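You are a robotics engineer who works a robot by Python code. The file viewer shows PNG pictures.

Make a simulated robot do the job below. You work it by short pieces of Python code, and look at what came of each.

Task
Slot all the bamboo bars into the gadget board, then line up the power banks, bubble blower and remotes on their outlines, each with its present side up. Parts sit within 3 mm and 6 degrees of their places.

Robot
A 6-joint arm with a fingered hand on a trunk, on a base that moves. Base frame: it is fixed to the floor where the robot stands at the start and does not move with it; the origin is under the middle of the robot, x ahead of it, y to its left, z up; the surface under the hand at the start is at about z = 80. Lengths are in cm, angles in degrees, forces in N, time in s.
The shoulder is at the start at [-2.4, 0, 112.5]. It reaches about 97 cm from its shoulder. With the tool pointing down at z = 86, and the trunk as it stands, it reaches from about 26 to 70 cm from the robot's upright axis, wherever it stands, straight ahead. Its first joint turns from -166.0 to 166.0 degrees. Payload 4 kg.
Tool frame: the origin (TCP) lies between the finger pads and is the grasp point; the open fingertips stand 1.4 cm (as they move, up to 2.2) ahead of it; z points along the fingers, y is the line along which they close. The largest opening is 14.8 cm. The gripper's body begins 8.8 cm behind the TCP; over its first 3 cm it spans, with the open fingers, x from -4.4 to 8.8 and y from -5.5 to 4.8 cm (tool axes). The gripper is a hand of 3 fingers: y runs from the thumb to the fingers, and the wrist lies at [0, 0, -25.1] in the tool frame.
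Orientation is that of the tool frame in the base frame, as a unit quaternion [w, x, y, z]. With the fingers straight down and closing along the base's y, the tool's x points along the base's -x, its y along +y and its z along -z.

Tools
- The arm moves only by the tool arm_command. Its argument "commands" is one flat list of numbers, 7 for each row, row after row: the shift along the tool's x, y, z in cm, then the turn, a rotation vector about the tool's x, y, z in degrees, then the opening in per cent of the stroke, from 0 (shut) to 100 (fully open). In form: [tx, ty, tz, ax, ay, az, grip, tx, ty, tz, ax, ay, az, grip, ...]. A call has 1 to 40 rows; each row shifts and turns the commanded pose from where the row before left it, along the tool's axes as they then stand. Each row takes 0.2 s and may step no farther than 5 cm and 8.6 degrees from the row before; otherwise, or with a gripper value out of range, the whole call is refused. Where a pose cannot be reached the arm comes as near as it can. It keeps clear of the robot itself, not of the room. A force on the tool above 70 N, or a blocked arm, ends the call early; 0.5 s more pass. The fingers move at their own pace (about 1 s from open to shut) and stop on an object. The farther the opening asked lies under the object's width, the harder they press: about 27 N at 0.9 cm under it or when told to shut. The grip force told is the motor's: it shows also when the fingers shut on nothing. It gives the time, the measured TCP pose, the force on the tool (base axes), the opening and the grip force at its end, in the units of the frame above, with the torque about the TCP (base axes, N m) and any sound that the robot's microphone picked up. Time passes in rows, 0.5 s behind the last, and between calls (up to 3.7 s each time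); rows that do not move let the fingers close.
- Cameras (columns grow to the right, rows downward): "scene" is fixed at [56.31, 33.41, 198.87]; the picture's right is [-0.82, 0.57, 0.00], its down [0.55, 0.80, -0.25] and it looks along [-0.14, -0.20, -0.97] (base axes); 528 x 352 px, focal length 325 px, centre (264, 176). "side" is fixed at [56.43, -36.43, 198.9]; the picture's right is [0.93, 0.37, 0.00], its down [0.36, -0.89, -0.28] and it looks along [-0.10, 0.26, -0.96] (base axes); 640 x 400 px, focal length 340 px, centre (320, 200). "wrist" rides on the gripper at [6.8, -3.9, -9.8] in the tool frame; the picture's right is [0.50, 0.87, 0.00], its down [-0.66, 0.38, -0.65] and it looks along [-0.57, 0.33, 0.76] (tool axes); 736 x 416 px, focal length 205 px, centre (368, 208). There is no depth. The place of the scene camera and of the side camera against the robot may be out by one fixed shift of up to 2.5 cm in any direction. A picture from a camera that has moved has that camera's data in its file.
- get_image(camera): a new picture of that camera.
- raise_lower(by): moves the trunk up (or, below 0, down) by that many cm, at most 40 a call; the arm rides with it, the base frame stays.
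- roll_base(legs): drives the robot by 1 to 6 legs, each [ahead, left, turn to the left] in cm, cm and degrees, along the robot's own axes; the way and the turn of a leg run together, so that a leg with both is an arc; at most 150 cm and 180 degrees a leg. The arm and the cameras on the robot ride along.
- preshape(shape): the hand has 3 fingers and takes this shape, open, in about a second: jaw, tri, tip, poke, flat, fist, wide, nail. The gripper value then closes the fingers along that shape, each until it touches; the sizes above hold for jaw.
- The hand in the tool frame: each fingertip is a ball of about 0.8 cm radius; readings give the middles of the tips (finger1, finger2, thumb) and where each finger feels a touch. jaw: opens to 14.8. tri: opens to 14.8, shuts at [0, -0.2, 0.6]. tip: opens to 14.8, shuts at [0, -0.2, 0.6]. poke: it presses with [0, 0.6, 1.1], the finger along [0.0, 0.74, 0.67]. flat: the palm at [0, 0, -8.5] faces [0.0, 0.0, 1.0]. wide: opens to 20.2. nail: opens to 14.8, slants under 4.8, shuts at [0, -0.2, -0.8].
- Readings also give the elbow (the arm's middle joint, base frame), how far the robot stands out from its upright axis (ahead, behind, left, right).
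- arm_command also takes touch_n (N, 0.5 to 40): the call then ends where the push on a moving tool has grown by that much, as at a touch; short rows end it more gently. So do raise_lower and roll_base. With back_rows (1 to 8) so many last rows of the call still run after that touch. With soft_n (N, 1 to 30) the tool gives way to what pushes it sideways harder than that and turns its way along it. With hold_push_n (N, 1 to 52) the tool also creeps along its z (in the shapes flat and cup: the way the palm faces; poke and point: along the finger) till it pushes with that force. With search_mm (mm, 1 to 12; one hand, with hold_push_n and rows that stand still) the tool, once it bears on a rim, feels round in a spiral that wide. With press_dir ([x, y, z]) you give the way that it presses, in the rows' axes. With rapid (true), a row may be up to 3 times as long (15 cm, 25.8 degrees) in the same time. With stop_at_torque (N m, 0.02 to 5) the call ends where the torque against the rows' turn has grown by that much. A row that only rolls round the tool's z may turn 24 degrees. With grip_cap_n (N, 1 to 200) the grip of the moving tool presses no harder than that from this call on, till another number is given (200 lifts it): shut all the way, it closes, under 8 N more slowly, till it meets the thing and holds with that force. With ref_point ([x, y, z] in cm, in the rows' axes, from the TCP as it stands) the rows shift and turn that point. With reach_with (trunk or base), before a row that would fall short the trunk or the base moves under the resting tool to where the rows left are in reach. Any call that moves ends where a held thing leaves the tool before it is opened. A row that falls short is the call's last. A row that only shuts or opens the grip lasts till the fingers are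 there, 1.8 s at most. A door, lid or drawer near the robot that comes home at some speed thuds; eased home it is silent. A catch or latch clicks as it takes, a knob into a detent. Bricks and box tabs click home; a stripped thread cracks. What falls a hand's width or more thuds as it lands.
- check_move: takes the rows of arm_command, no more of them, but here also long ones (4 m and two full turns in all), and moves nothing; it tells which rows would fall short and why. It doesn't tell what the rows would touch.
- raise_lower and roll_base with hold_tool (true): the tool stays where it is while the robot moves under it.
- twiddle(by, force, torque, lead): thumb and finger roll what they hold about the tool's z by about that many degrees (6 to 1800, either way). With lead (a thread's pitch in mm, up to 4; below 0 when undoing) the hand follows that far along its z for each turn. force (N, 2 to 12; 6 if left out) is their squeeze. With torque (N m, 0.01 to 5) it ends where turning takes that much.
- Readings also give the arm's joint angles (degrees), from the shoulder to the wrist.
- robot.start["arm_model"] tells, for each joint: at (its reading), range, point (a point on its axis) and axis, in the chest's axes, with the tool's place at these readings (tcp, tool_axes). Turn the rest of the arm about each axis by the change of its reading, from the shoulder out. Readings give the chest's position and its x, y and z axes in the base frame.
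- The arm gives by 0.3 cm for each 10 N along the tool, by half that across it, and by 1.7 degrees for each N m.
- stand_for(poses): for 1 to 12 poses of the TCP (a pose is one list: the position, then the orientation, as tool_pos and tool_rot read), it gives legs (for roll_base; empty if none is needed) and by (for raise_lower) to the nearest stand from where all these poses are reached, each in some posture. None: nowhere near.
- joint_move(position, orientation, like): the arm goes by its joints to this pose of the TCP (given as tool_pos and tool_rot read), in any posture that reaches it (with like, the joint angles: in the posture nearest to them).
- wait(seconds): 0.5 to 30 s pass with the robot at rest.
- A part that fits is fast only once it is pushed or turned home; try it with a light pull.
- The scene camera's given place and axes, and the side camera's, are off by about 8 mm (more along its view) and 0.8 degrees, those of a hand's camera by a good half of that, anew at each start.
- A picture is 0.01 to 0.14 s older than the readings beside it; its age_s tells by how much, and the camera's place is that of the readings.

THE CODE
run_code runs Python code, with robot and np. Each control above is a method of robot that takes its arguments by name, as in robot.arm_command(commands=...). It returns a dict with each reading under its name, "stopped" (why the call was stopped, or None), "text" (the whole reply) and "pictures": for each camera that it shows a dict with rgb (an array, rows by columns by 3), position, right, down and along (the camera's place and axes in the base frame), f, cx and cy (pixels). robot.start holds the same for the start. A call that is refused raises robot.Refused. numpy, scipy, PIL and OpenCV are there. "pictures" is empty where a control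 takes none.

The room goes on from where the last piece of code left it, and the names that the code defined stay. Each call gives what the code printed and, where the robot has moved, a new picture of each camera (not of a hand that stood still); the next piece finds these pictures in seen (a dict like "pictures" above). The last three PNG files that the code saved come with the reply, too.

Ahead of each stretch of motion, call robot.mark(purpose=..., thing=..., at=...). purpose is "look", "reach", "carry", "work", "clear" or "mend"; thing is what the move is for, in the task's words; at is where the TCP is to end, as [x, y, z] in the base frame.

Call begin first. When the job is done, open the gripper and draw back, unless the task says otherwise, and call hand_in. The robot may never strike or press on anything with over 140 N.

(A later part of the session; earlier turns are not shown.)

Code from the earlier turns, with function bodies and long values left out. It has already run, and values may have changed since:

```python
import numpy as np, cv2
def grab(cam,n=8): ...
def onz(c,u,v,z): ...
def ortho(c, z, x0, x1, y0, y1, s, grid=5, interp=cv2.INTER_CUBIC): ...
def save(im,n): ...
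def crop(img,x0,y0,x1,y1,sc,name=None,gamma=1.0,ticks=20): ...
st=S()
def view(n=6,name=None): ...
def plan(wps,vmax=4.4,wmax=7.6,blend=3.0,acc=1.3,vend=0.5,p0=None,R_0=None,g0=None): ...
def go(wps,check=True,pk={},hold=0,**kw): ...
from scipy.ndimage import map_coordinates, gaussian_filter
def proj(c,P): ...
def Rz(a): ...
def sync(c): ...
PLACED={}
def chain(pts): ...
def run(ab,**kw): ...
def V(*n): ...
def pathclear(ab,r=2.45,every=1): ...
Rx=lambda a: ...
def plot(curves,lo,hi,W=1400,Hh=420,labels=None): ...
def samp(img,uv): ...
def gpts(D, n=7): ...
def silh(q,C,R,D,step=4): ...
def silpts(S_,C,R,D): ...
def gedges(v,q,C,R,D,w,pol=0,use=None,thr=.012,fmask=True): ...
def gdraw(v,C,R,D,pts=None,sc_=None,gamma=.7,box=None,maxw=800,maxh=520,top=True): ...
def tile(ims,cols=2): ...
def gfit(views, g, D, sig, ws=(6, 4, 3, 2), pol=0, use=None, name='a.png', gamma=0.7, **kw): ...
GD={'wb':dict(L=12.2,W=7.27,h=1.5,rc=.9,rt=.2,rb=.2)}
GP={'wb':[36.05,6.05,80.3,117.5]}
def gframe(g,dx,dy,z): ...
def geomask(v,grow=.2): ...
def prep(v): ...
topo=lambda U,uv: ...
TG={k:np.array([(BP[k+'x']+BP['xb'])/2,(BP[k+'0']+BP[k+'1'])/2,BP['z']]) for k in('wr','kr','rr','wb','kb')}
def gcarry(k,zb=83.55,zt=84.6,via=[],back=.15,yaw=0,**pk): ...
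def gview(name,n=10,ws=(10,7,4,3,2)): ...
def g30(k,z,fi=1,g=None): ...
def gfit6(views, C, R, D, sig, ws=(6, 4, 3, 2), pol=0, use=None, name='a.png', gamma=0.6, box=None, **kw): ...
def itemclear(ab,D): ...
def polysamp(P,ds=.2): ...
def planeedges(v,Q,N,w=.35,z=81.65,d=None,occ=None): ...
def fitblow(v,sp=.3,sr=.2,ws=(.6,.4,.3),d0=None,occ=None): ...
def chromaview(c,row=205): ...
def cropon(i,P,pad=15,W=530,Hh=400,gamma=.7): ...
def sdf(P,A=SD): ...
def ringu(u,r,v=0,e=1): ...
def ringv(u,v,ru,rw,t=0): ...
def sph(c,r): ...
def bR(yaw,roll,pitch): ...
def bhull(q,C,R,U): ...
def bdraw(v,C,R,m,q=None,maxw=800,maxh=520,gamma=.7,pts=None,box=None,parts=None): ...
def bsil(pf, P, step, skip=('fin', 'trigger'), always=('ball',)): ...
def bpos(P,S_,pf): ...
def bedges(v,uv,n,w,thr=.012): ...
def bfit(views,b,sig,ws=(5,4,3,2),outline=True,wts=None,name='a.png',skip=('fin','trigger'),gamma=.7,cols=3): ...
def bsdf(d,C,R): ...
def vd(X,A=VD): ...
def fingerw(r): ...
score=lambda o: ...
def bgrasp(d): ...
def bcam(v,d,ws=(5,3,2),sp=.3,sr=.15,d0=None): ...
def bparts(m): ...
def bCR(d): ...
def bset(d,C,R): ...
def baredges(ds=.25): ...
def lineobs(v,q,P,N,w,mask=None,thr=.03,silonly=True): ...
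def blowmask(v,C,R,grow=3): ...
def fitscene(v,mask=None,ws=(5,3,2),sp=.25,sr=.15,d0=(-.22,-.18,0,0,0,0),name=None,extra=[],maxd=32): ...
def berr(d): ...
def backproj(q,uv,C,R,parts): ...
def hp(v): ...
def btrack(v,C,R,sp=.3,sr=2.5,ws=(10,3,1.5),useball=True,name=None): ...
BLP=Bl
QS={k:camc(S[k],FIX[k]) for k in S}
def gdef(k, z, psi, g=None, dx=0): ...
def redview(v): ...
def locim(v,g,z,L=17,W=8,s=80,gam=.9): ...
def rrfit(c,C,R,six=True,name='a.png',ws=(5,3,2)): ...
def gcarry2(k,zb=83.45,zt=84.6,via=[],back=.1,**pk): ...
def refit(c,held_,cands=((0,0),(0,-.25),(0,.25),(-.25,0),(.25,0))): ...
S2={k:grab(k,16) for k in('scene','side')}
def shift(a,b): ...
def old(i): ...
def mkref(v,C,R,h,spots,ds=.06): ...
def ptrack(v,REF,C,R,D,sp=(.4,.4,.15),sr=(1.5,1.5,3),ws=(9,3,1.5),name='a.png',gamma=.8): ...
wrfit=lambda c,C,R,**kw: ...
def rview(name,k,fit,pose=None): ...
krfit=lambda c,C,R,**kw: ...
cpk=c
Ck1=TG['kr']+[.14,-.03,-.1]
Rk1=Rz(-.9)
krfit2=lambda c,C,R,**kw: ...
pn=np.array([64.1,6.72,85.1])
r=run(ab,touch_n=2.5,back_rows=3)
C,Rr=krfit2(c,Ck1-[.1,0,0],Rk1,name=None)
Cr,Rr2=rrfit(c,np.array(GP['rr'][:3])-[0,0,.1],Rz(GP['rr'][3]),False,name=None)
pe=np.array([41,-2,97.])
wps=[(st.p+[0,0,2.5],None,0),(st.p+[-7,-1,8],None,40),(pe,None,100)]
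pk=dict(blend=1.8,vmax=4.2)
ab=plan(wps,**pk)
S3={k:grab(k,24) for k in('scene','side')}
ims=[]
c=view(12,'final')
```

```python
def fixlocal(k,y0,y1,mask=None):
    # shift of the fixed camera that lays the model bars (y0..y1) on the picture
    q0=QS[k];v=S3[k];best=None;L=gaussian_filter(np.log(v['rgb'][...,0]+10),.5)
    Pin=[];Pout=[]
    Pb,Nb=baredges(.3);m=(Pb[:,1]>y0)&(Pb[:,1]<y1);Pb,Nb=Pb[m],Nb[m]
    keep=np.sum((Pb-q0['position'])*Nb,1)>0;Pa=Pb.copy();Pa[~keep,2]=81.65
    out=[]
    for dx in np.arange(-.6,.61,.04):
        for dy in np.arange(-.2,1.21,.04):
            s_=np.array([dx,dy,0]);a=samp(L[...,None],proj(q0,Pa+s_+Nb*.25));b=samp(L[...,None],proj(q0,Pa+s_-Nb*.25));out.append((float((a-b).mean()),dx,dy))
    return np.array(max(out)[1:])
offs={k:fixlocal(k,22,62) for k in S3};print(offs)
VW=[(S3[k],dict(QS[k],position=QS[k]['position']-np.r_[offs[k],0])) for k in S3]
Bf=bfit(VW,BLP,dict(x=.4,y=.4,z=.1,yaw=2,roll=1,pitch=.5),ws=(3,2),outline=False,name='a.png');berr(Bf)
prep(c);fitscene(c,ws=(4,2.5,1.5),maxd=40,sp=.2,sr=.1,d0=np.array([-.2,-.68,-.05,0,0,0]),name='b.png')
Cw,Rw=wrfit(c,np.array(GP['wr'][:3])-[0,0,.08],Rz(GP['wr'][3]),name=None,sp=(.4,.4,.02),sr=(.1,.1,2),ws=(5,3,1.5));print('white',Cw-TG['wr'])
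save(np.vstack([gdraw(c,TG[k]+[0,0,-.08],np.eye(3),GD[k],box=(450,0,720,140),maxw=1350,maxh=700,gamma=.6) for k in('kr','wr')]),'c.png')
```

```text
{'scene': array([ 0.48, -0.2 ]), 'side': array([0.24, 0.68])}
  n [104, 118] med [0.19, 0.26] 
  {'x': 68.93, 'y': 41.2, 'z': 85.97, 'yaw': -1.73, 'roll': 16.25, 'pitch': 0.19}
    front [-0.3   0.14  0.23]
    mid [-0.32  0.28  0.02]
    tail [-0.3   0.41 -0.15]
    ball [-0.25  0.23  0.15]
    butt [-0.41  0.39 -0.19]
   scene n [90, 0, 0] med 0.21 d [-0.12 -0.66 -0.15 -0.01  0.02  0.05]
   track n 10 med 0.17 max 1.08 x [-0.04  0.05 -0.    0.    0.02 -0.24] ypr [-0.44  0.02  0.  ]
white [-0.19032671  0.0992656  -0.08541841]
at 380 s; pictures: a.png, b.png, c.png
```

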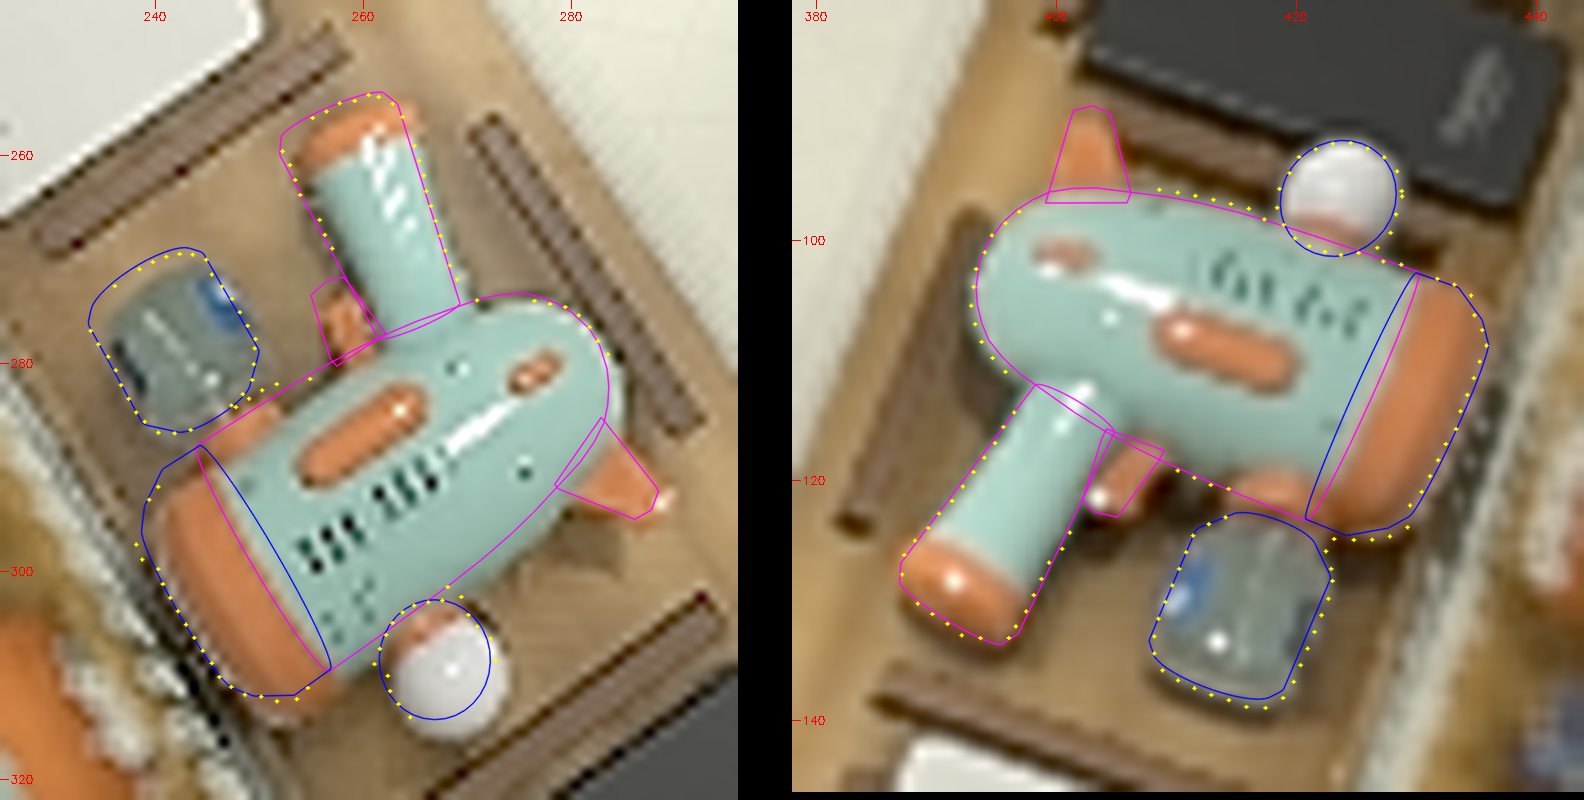

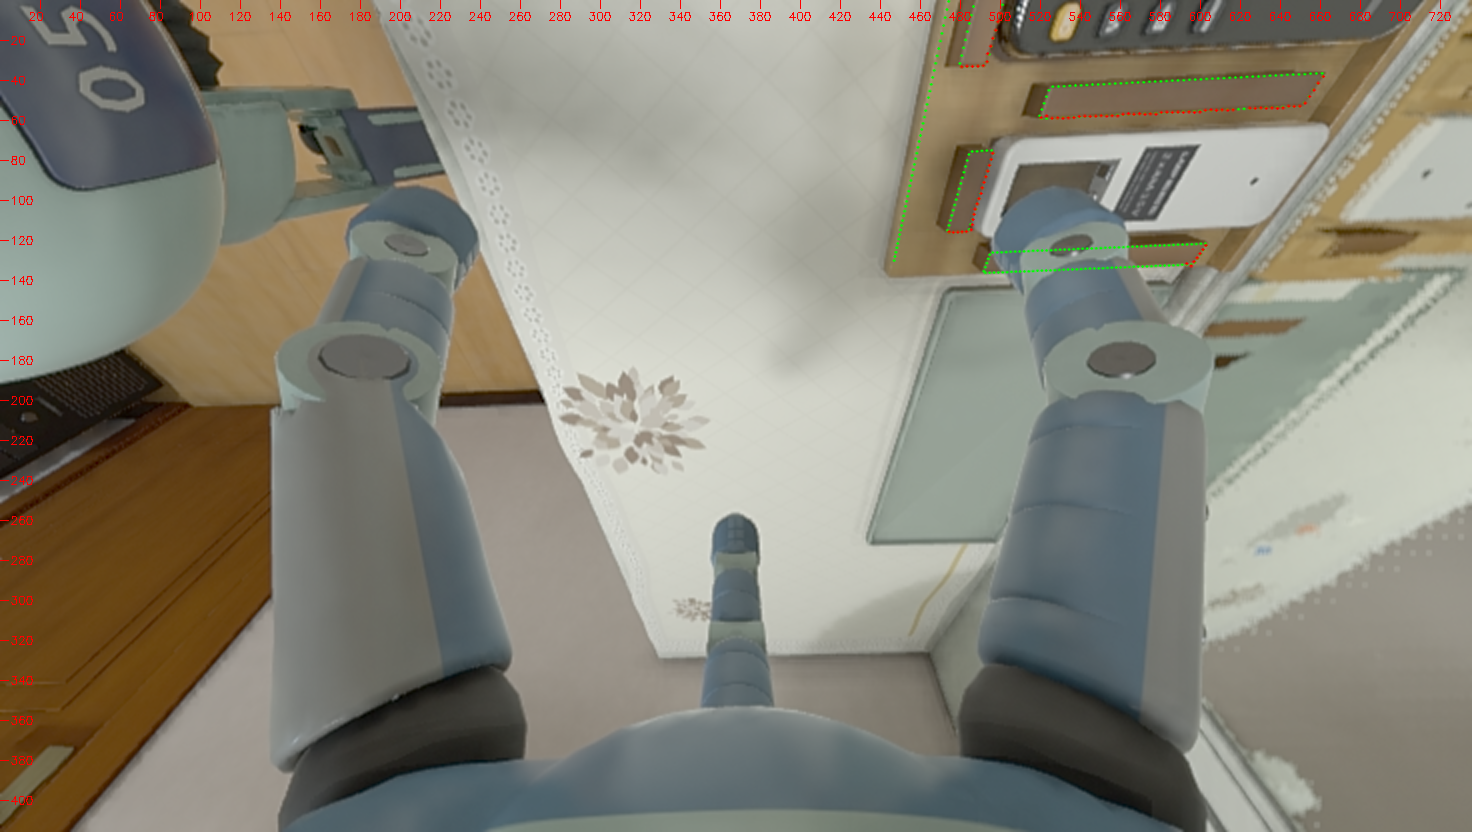

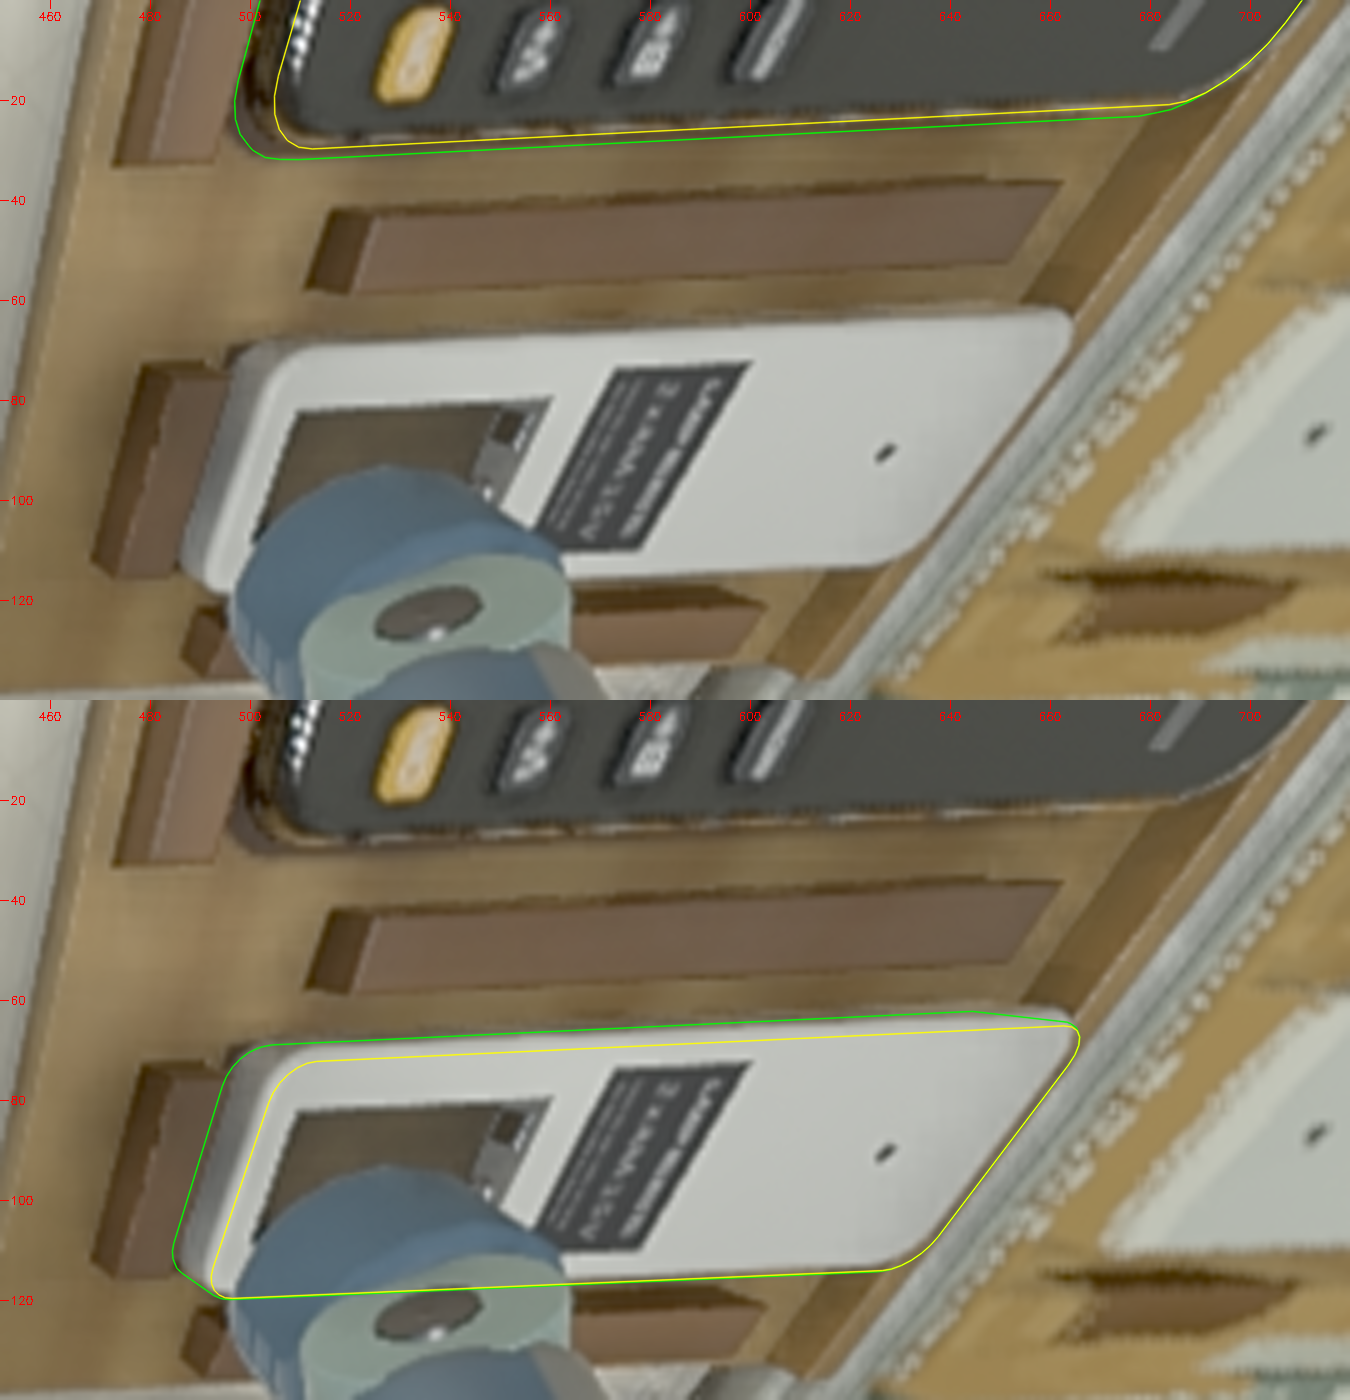

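```python
import inspect
from PIL import Image
F={}
for c in ['scene','side','wrist']:
    r=robot.get_image(camera=c)
    F[c]=r['pictures'][c]
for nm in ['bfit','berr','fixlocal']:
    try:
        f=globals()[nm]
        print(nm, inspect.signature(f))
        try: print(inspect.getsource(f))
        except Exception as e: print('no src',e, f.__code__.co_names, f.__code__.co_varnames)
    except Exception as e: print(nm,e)
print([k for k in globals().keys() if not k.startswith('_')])
for c in ['scene','side','wrist']:
    im=Image.fromarray(np.asarray(F[c]['rgb']).astype(np.uint8))
    im=im.resize((im.width*2,im.height*2),Image.LANCZOS)
    im.save(f'fin_{c}.png')
```

```text
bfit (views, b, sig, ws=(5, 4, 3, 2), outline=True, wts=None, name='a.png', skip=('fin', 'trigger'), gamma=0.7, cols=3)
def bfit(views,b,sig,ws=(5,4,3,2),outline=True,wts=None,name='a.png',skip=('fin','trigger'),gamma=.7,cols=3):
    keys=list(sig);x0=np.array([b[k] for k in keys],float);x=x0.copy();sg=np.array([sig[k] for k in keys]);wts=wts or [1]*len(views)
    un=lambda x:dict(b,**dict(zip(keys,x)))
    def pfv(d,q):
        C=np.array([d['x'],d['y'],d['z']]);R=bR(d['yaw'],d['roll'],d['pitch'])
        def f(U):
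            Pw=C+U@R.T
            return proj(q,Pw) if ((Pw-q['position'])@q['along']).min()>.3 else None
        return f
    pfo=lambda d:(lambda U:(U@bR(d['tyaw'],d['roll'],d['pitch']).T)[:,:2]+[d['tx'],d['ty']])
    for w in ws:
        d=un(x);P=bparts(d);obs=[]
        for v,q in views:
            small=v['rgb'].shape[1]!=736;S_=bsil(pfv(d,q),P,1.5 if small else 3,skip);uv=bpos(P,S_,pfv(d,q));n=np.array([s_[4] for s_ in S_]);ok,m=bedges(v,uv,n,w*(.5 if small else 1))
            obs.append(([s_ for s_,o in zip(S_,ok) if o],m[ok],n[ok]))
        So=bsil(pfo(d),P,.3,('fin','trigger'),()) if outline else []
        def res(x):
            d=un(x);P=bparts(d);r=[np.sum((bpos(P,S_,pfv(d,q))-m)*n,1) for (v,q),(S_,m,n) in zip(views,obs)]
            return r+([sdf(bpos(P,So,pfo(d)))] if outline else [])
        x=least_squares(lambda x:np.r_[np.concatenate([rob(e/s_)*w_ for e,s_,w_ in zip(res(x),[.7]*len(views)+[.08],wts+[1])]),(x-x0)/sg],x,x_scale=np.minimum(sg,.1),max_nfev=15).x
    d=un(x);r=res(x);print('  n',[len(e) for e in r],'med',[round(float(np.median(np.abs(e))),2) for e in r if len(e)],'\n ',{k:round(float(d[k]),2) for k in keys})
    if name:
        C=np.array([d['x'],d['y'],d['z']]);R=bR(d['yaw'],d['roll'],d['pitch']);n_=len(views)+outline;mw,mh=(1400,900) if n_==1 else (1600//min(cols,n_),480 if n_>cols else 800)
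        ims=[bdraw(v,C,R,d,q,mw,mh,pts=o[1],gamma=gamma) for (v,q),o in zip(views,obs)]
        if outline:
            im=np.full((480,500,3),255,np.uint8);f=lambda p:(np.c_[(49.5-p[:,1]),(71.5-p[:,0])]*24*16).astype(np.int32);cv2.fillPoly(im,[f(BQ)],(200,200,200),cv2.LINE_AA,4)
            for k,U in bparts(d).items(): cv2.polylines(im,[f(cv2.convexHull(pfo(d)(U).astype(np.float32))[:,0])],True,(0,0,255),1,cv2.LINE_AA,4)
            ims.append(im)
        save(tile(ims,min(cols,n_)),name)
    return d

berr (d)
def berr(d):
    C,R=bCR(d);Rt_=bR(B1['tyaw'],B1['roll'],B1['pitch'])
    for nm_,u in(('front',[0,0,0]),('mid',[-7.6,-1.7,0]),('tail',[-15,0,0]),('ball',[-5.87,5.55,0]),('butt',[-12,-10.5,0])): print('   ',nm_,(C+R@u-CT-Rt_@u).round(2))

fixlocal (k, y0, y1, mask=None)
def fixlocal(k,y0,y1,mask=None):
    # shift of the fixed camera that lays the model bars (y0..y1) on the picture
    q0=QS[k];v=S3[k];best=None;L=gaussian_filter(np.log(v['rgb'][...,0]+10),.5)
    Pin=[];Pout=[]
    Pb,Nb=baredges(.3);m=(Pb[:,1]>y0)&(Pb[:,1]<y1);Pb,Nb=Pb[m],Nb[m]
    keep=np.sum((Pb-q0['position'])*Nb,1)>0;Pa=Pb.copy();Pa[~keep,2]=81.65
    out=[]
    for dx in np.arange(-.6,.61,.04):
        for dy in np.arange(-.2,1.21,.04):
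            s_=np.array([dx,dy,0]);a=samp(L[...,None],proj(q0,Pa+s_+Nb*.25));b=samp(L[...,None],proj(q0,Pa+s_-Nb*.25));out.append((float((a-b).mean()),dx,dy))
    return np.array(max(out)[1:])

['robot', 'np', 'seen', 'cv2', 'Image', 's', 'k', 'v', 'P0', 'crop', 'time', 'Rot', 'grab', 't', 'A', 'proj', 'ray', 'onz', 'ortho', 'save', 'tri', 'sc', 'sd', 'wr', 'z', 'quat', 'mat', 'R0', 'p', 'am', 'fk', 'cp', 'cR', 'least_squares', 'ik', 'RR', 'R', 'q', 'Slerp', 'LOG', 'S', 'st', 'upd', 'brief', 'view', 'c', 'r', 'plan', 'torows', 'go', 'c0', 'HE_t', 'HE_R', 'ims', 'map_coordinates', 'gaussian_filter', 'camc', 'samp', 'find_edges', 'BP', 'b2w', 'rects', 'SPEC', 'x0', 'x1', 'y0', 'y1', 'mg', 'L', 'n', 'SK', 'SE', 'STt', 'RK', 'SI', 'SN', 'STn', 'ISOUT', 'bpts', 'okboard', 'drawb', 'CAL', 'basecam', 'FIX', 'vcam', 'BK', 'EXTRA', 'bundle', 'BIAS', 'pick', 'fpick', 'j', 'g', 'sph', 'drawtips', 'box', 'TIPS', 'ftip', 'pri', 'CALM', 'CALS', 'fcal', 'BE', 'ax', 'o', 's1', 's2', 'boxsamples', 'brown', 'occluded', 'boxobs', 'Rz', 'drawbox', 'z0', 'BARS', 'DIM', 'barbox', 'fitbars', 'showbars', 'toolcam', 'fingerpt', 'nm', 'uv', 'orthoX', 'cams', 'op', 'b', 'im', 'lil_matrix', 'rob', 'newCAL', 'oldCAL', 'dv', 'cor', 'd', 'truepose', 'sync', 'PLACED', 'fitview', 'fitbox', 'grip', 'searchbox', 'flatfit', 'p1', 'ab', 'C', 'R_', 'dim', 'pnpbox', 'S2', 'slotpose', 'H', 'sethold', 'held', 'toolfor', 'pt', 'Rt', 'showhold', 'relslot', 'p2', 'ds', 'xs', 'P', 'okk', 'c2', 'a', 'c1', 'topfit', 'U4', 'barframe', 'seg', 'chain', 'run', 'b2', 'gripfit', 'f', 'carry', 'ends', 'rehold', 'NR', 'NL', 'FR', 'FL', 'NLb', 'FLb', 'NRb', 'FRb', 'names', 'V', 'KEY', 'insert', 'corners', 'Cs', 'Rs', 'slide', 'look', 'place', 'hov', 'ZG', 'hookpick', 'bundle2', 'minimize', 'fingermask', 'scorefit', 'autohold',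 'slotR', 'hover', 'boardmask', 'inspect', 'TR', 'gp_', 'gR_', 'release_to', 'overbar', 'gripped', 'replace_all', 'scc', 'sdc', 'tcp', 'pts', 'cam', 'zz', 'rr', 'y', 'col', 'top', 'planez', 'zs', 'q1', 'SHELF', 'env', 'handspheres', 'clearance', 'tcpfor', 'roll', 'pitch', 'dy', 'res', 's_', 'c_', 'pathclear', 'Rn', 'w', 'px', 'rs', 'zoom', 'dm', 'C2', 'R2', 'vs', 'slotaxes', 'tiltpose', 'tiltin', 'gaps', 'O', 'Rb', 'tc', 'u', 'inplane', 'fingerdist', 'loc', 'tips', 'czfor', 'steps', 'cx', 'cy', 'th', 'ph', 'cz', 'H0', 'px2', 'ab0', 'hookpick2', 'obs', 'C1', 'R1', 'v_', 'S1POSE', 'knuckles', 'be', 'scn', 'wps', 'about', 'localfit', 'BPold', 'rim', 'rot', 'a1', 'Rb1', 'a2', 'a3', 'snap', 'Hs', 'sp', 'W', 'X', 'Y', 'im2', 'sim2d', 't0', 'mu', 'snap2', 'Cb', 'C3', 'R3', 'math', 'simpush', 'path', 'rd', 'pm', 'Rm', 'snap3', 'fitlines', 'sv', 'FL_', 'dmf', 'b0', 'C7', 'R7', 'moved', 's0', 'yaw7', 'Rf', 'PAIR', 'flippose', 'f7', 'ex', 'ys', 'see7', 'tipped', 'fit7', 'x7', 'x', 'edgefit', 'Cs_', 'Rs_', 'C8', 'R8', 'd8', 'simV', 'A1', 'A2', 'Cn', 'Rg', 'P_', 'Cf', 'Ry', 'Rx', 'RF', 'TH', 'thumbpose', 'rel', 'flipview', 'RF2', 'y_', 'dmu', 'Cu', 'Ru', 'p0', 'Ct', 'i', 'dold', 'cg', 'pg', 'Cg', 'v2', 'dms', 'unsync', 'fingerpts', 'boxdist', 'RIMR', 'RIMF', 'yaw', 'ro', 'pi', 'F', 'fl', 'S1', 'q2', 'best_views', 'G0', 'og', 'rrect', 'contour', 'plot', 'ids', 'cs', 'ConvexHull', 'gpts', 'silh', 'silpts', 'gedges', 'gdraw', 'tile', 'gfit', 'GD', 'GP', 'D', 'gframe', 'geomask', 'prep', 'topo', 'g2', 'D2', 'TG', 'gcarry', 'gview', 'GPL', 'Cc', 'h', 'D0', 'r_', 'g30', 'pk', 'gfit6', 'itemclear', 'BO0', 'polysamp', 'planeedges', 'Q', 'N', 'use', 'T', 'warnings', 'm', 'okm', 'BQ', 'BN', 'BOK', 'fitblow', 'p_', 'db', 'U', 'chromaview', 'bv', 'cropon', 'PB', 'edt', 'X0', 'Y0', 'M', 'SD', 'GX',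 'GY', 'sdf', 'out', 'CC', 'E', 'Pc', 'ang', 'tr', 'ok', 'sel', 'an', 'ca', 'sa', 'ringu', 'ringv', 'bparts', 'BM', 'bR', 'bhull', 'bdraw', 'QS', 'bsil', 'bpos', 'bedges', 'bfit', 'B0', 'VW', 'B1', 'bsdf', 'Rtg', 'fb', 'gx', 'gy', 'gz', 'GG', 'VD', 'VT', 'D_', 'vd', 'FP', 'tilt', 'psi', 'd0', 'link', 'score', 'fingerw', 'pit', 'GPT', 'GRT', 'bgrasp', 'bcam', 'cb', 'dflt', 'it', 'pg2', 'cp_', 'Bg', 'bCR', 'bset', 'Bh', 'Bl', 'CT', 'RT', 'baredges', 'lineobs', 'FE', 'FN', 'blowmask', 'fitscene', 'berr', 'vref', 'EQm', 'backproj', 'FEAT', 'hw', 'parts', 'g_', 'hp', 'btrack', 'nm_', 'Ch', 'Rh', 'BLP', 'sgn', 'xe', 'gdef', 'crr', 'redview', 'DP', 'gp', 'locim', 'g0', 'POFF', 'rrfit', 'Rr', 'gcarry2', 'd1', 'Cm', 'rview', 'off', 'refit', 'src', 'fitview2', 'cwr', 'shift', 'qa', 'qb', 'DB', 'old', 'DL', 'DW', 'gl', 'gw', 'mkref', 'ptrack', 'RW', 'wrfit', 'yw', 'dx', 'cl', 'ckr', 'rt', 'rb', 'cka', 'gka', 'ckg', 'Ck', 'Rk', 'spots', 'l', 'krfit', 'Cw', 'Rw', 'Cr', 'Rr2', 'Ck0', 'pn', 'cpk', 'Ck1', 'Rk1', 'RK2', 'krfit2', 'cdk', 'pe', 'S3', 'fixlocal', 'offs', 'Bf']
at 380 s; pictures: fin_scene.png, fin_side.png, fin_wrist.png
```

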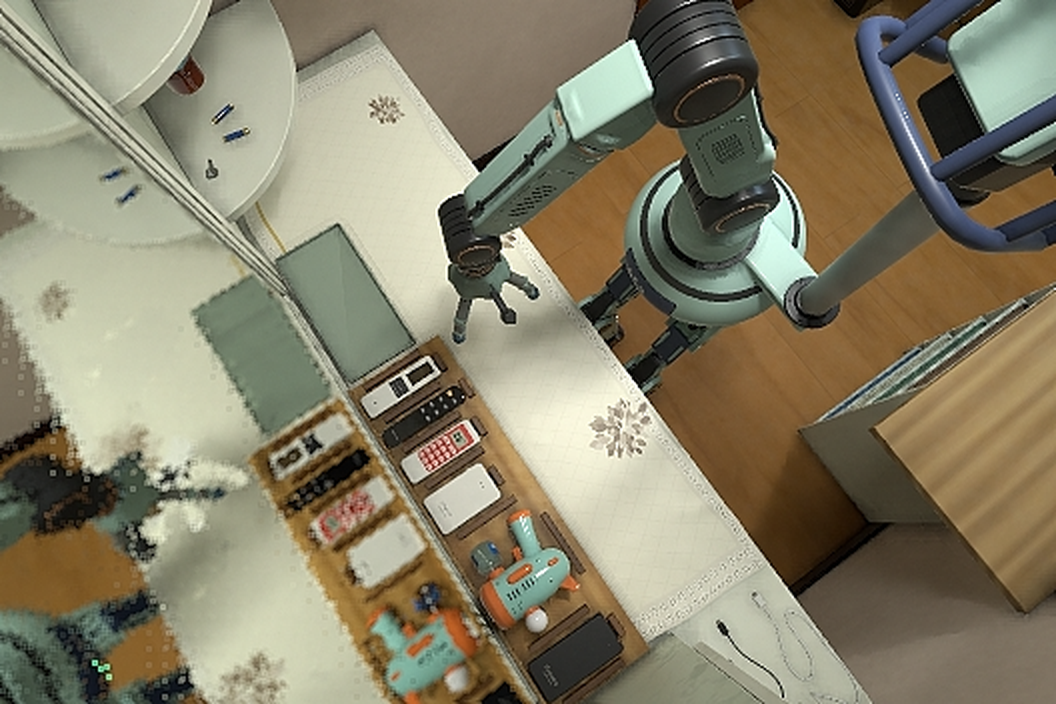

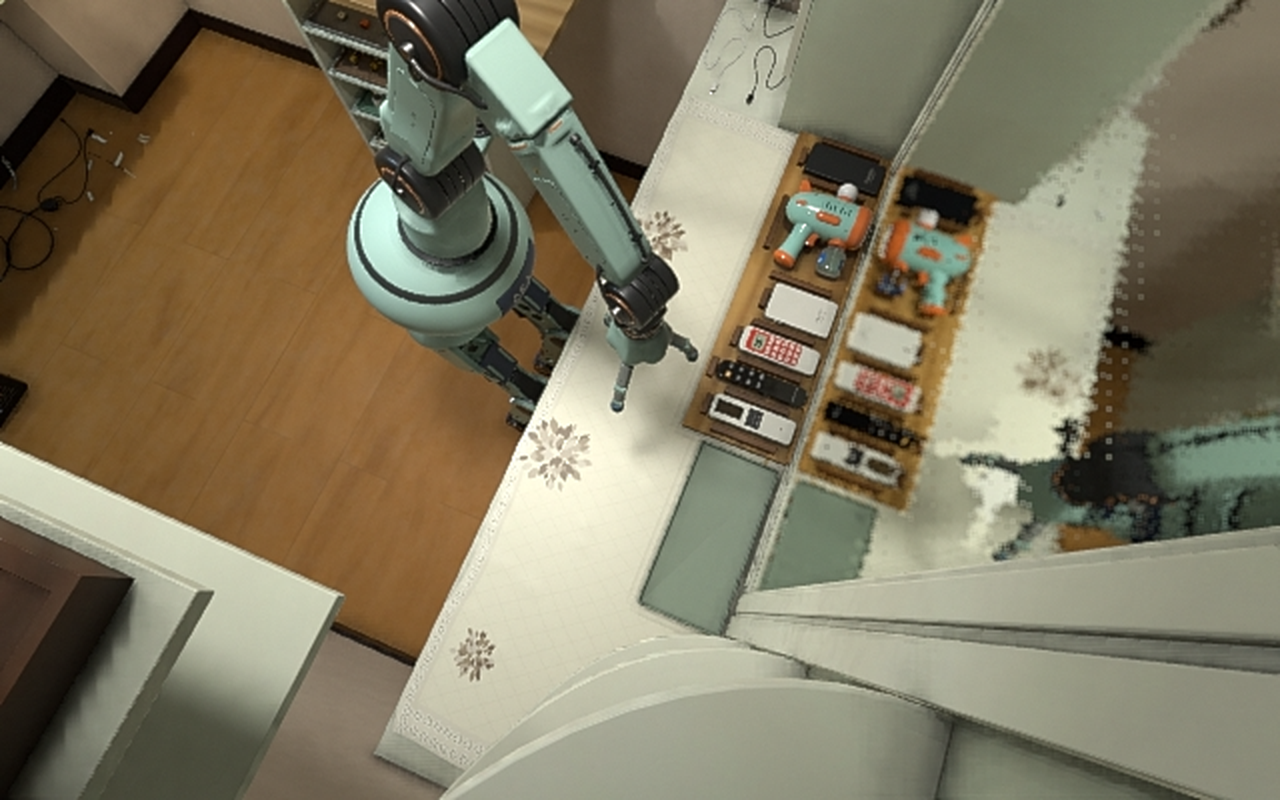

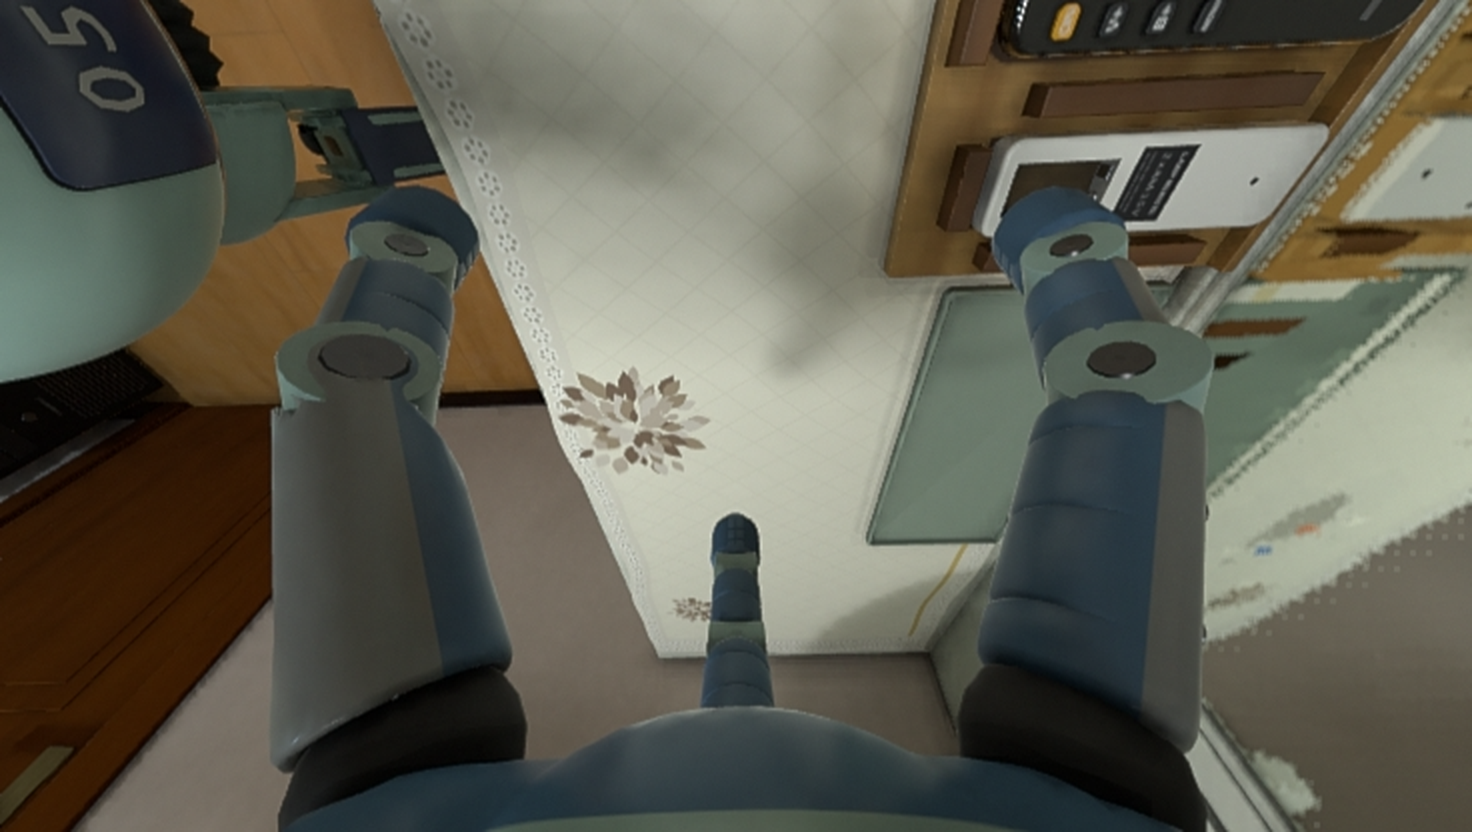

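```python
for nm in ['S1','S2','S3','QS','VW','offs','BLP','Bf','B1','CT','DB','best_views']:
    o=globals()[nm]
    if isinstance(o,dict): print(nm,'dict',{k:(type(v).__name__ if not np.isscalar(v) else round(float(v),2) if not isinstance(v,str) else v) for k,v in list(o.items())[:50]})
    elif isinstance(o,(list,tuple)): print(nm,'list',len(o),[type(x).__name__ for x in o[:6]])
    else: print(nm,o)
print(offs)
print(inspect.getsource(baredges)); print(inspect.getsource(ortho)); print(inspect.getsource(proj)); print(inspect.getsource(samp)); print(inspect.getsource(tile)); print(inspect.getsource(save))
print(list(V.keys())[-60:] if isinstance(V,dict) else type(V))
```

```text
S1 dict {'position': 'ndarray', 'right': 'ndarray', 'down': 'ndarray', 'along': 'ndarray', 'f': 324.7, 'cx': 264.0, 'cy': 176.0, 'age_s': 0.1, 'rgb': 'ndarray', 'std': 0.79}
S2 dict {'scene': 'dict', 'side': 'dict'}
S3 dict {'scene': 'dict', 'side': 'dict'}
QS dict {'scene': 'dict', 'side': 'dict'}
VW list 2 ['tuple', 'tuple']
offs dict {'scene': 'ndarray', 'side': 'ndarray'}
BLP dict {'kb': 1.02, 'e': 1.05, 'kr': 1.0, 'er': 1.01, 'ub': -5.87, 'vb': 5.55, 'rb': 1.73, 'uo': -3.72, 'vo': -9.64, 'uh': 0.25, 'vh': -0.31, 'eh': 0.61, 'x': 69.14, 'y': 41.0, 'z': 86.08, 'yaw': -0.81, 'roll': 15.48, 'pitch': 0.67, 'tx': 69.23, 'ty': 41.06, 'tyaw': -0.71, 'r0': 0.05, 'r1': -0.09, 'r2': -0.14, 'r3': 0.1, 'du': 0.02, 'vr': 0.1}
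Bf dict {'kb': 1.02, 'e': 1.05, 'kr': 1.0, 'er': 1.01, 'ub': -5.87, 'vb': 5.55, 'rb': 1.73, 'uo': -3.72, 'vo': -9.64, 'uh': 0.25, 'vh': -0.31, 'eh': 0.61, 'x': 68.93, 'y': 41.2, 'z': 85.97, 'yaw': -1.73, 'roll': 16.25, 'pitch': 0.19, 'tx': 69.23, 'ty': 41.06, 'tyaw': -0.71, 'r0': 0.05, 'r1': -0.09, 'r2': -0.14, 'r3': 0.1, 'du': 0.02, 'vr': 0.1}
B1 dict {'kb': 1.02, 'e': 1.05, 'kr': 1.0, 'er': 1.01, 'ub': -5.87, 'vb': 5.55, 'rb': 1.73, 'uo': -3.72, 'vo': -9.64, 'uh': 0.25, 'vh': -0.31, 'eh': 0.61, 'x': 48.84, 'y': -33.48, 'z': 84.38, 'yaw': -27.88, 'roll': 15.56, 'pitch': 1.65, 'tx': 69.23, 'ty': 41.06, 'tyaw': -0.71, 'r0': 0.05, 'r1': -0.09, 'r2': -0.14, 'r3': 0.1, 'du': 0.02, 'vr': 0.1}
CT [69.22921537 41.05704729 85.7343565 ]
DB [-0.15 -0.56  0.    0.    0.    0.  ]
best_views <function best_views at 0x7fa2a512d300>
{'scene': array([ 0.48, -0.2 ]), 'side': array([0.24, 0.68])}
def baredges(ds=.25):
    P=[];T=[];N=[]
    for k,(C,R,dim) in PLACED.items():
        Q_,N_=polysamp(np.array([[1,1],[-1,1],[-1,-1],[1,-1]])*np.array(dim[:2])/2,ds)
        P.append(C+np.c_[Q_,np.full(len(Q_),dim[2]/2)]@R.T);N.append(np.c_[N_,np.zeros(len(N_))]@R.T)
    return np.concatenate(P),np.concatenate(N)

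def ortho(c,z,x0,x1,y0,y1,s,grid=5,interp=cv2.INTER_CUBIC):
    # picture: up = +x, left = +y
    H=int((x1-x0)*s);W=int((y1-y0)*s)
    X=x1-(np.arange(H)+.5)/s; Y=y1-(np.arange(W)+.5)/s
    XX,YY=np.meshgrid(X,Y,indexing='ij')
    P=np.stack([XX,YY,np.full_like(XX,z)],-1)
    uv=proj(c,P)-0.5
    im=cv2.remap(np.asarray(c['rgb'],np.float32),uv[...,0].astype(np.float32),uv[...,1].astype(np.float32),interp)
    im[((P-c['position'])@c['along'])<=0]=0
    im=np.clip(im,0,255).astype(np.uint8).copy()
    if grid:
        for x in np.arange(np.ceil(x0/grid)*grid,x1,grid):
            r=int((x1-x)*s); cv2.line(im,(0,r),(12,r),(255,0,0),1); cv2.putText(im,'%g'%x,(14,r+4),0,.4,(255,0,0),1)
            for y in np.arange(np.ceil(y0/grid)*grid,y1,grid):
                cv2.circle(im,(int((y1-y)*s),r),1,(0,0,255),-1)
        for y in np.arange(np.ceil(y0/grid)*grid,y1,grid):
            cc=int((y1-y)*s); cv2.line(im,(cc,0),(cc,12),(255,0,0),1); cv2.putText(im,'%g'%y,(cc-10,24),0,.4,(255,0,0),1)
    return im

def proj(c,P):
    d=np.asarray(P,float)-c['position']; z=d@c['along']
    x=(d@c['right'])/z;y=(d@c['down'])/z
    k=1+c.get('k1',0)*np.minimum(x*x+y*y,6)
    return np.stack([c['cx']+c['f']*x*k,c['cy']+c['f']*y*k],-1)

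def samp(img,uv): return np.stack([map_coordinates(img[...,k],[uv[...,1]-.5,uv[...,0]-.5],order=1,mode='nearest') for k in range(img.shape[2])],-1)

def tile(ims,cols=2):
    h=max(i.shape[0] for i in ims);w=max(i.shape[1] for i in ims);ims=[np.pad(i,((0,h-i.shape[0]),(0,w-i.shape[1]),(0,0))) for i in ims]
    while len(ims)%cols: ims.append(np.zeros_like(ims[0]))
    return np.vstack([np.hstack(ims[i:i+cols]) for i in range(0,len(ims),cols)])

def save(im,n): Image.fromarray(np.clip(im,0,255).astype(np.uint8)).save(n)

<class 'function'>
at 380 s; pictures: none, as the robot has not moved
```

```python
ims=[]
for k in ['scene','side']:
    for Sx in (S2,S3):
        q=dict(QS[k]);q['rgb']=Sx[k]['rgb']
        o=ortho(q,82,46,76,14,64,16)
        ims.append(((o/255.)**.7*255).astype(np.uint8))
save(tile(ims,2),'a.png')
for k,(C,R,dim) in PLACED.items(): print(k,np.round(C,2),np.round(dim,2), round(float(np.degrees(np.arctan2(R[1,0],R[0,0]))),1))
```

```text
s0 [61.47 -3.87 81.94] [11.94  1.17  2.02] -0.0
s1 [61.47  3.42 81.94] [11.94  1.17  2.02] -0.0
s2 [61.47 10.03 81.94] [11.94  1.17  2.02] -0.0
s3 [61.47 17.83 81.94] [11.94  1.17  2.02] -0.0
s4 [61.47 28.25 81.94] [11.94  1.17  2.02] -0.0
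t0 [53.31 -0.21 81.94] [3.75 1.17 2.02] 90.0
s6 [61.48 60.29 81.94] [11.94  1.17  2.02] -0.0
t5 [52.92 39.23 81.94] [11.94  1.17  2.02] 90.0
s5 [61.47 50.27 81.94] [11.94  1.17  2.02] -0.0
t2 [53.78 13.94 81.94] [3.75 1.17 2.02] 90.0
t1 [51.8   6.73 81.94] [3.75 1.17 2.02] 90.0
t4 [53.07 55.31 81.94] [3.75 1.17 2.02] 90.0
t3 [56.08 23.06 81.94] [3.75 1.17 2.02] 90.0
at 380 s; pictures: a.png
```

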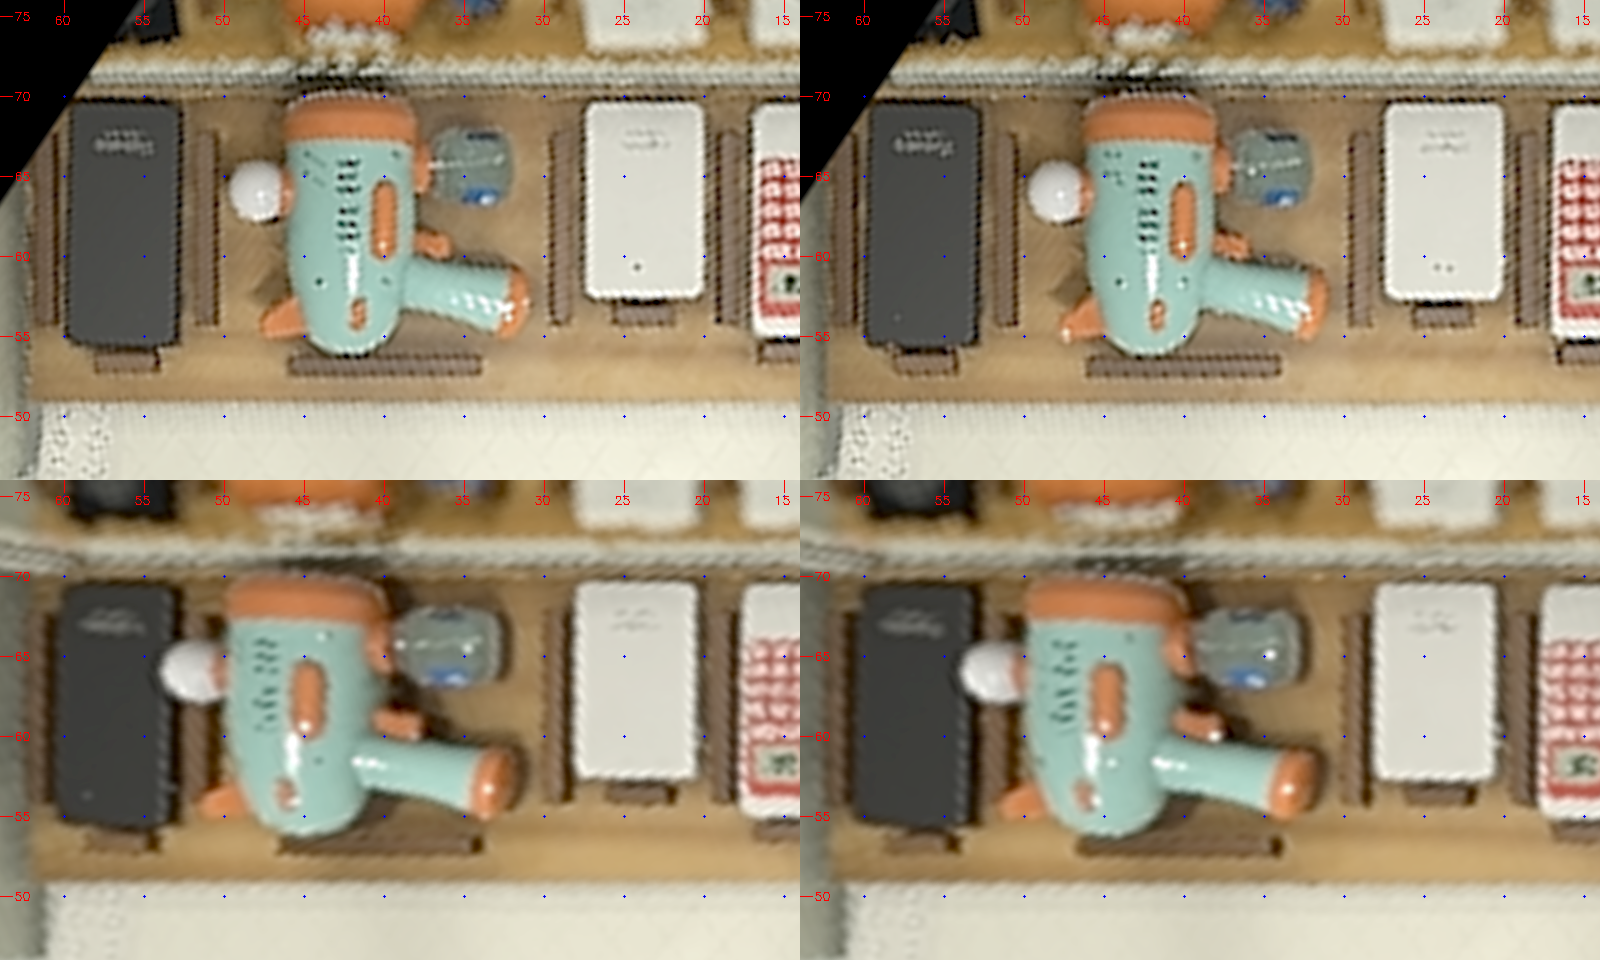

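```python
# average several still frames for lower noise
AV={}
for c in ['scene','side']:
    fr=[np.asarray(robot.get_image(camera=c)['pictures'][c]['rgb'],float) for _ in range(6)]
    AV[c]=dict(S3[c]);AV[c]['rgb']=np.mean(fr,0)
def barsil(k,keys,ds=.25):
    q0=QS[k];Ps=[];Ns=[]
    for kk in keys:
        C,R,dim=PLACED[kk]
        Q_,N_=polysamp(np.array([[1,1],[-1,1],[-1,-1],[1,-1]])*np.array(dim[:2])/2,ds)
        P=C+np.c_[Q_,np.full(len(Q_),dim[2]/2)]@R.T;N=np.c_[N_,np.zeros(len(N_))]@R.T
        far=np.sum((P-q0['position'])*N,1)>0;P[~far,2]=81.65
        Ps.append(P);Ns.append(N)
    return np.concatenate(Ps),np.concatenate(Ns)
offs2={};ims=[]
for k,keys in (('scene',['s4','t5','s5']),('side',['s4','t5'])):
    q0=QS[k];L=gaussian_filter(np.log(AV[k]['rgb'][...,0]+10),.4)
    P,N=barsil(k,keys);out=[]
    for dx in np.arange(-.5,.71,.03):
        for dy in np.arange(0,1.21,.03):
            s_=np.array([dx,dy,0]);a=samp(L[...,None],proj(q0,P+s_+N*.2));b=samp(L[...,None],proj(q0,P+s_-N*.2))
            out.append((float(np.clip(a-b,-.25,.25).mean()),dx,dy))
    best=max(out);offs2[k]=np.array(best[1:]);print(k,np.round(best,3))
    q=dict(q0);q['rgb']=AV[k]['rgb'];o=ortho(q,82.9,48,74,22,56,26,grid=0);o=((o/255.)**.7*255).astype(np.uint8)
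    for p in P:
        u=proj(q0,p+np.r_[offs2[k],0]);w=onz(q0,u,82.9) if False else None
        d=p+np.r_[offs2[k],0]-q0['position'];w=q0['position']+d*(82.9-q0['position'][2])/d[2]
        cv2.circle(o,(int((56-w[1])*26),int((74-w[0])*26)),1,(0,255,0),-1)
    ims.append(o)
save(tile(ims,2),'b.png')
VW2=[]
for k in ['scene','side']:
    q=dict(QS[k]);q['position']=QS[k]['position']-np.r_[offs2[k],0];VW2.append((AV[k],q))
for nm_,vw in (('both',VW2),('scene',VW2[:1]),('side',VW2[1:])):
    print(nm_)
    Bf=bfit(vw,BLP,dict(x=.5,y=.5,yaw=3),outline=False,name='a.png' if nm_=='both' else None,cols=2);berr(Bf)
print('at release');berr(BLP)
```

```text
scene [0.14 0.22 0.78]
side [0.18 0.16 0.81]
both
  n [140, 118] med [0.23, 0.26] 
  {'x': 69.01, 'y': 40.94, 'yaw': -1.39}
    front [-0.22 -0.12  0.35]
    mid [-0.23 -0.03  0.22]
    tail [-0.22  0.06  0.09]
    ball [-0.18 -0.05  0.24]
    butt [-0.29  0.02  0.16]
scene
  n [139] med [0.21] 
  {'x': 69.04, 'y': 40.95, 'yaw': -1.24}
    front [-0.19 -0.11  0.35]
    mid [-0.2  -0.04  0.22]
    tail [-0.19  0.03  0.09]
    ball [-0.16 -0.05  0.24]
    butt [-0.24  0.    0.16]
side
  n [117] med [0.24] 
  {'x': 68.95, 'y': 40.9, 'yaw': -1.46}
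    front [-0.28 -0.16  0.35]
    mid [-0.29 -0.06  0.22]
    tail [-0.28  0.04  0.09]
    ball [-0.24 -0.08  0.24]
    butt [-0.37 -0.    0.16]
at release
    front [-0.09 -0.05  0.35]
    mid [-0.09 -0.04  0.22]
    tail [-0.1  -0.03  0.09]
    ball [-0.11 -0.04  0.24]
    butt [-0.06 -0.04  0.16]
at 380 s; pictures: b.png, a.png
```

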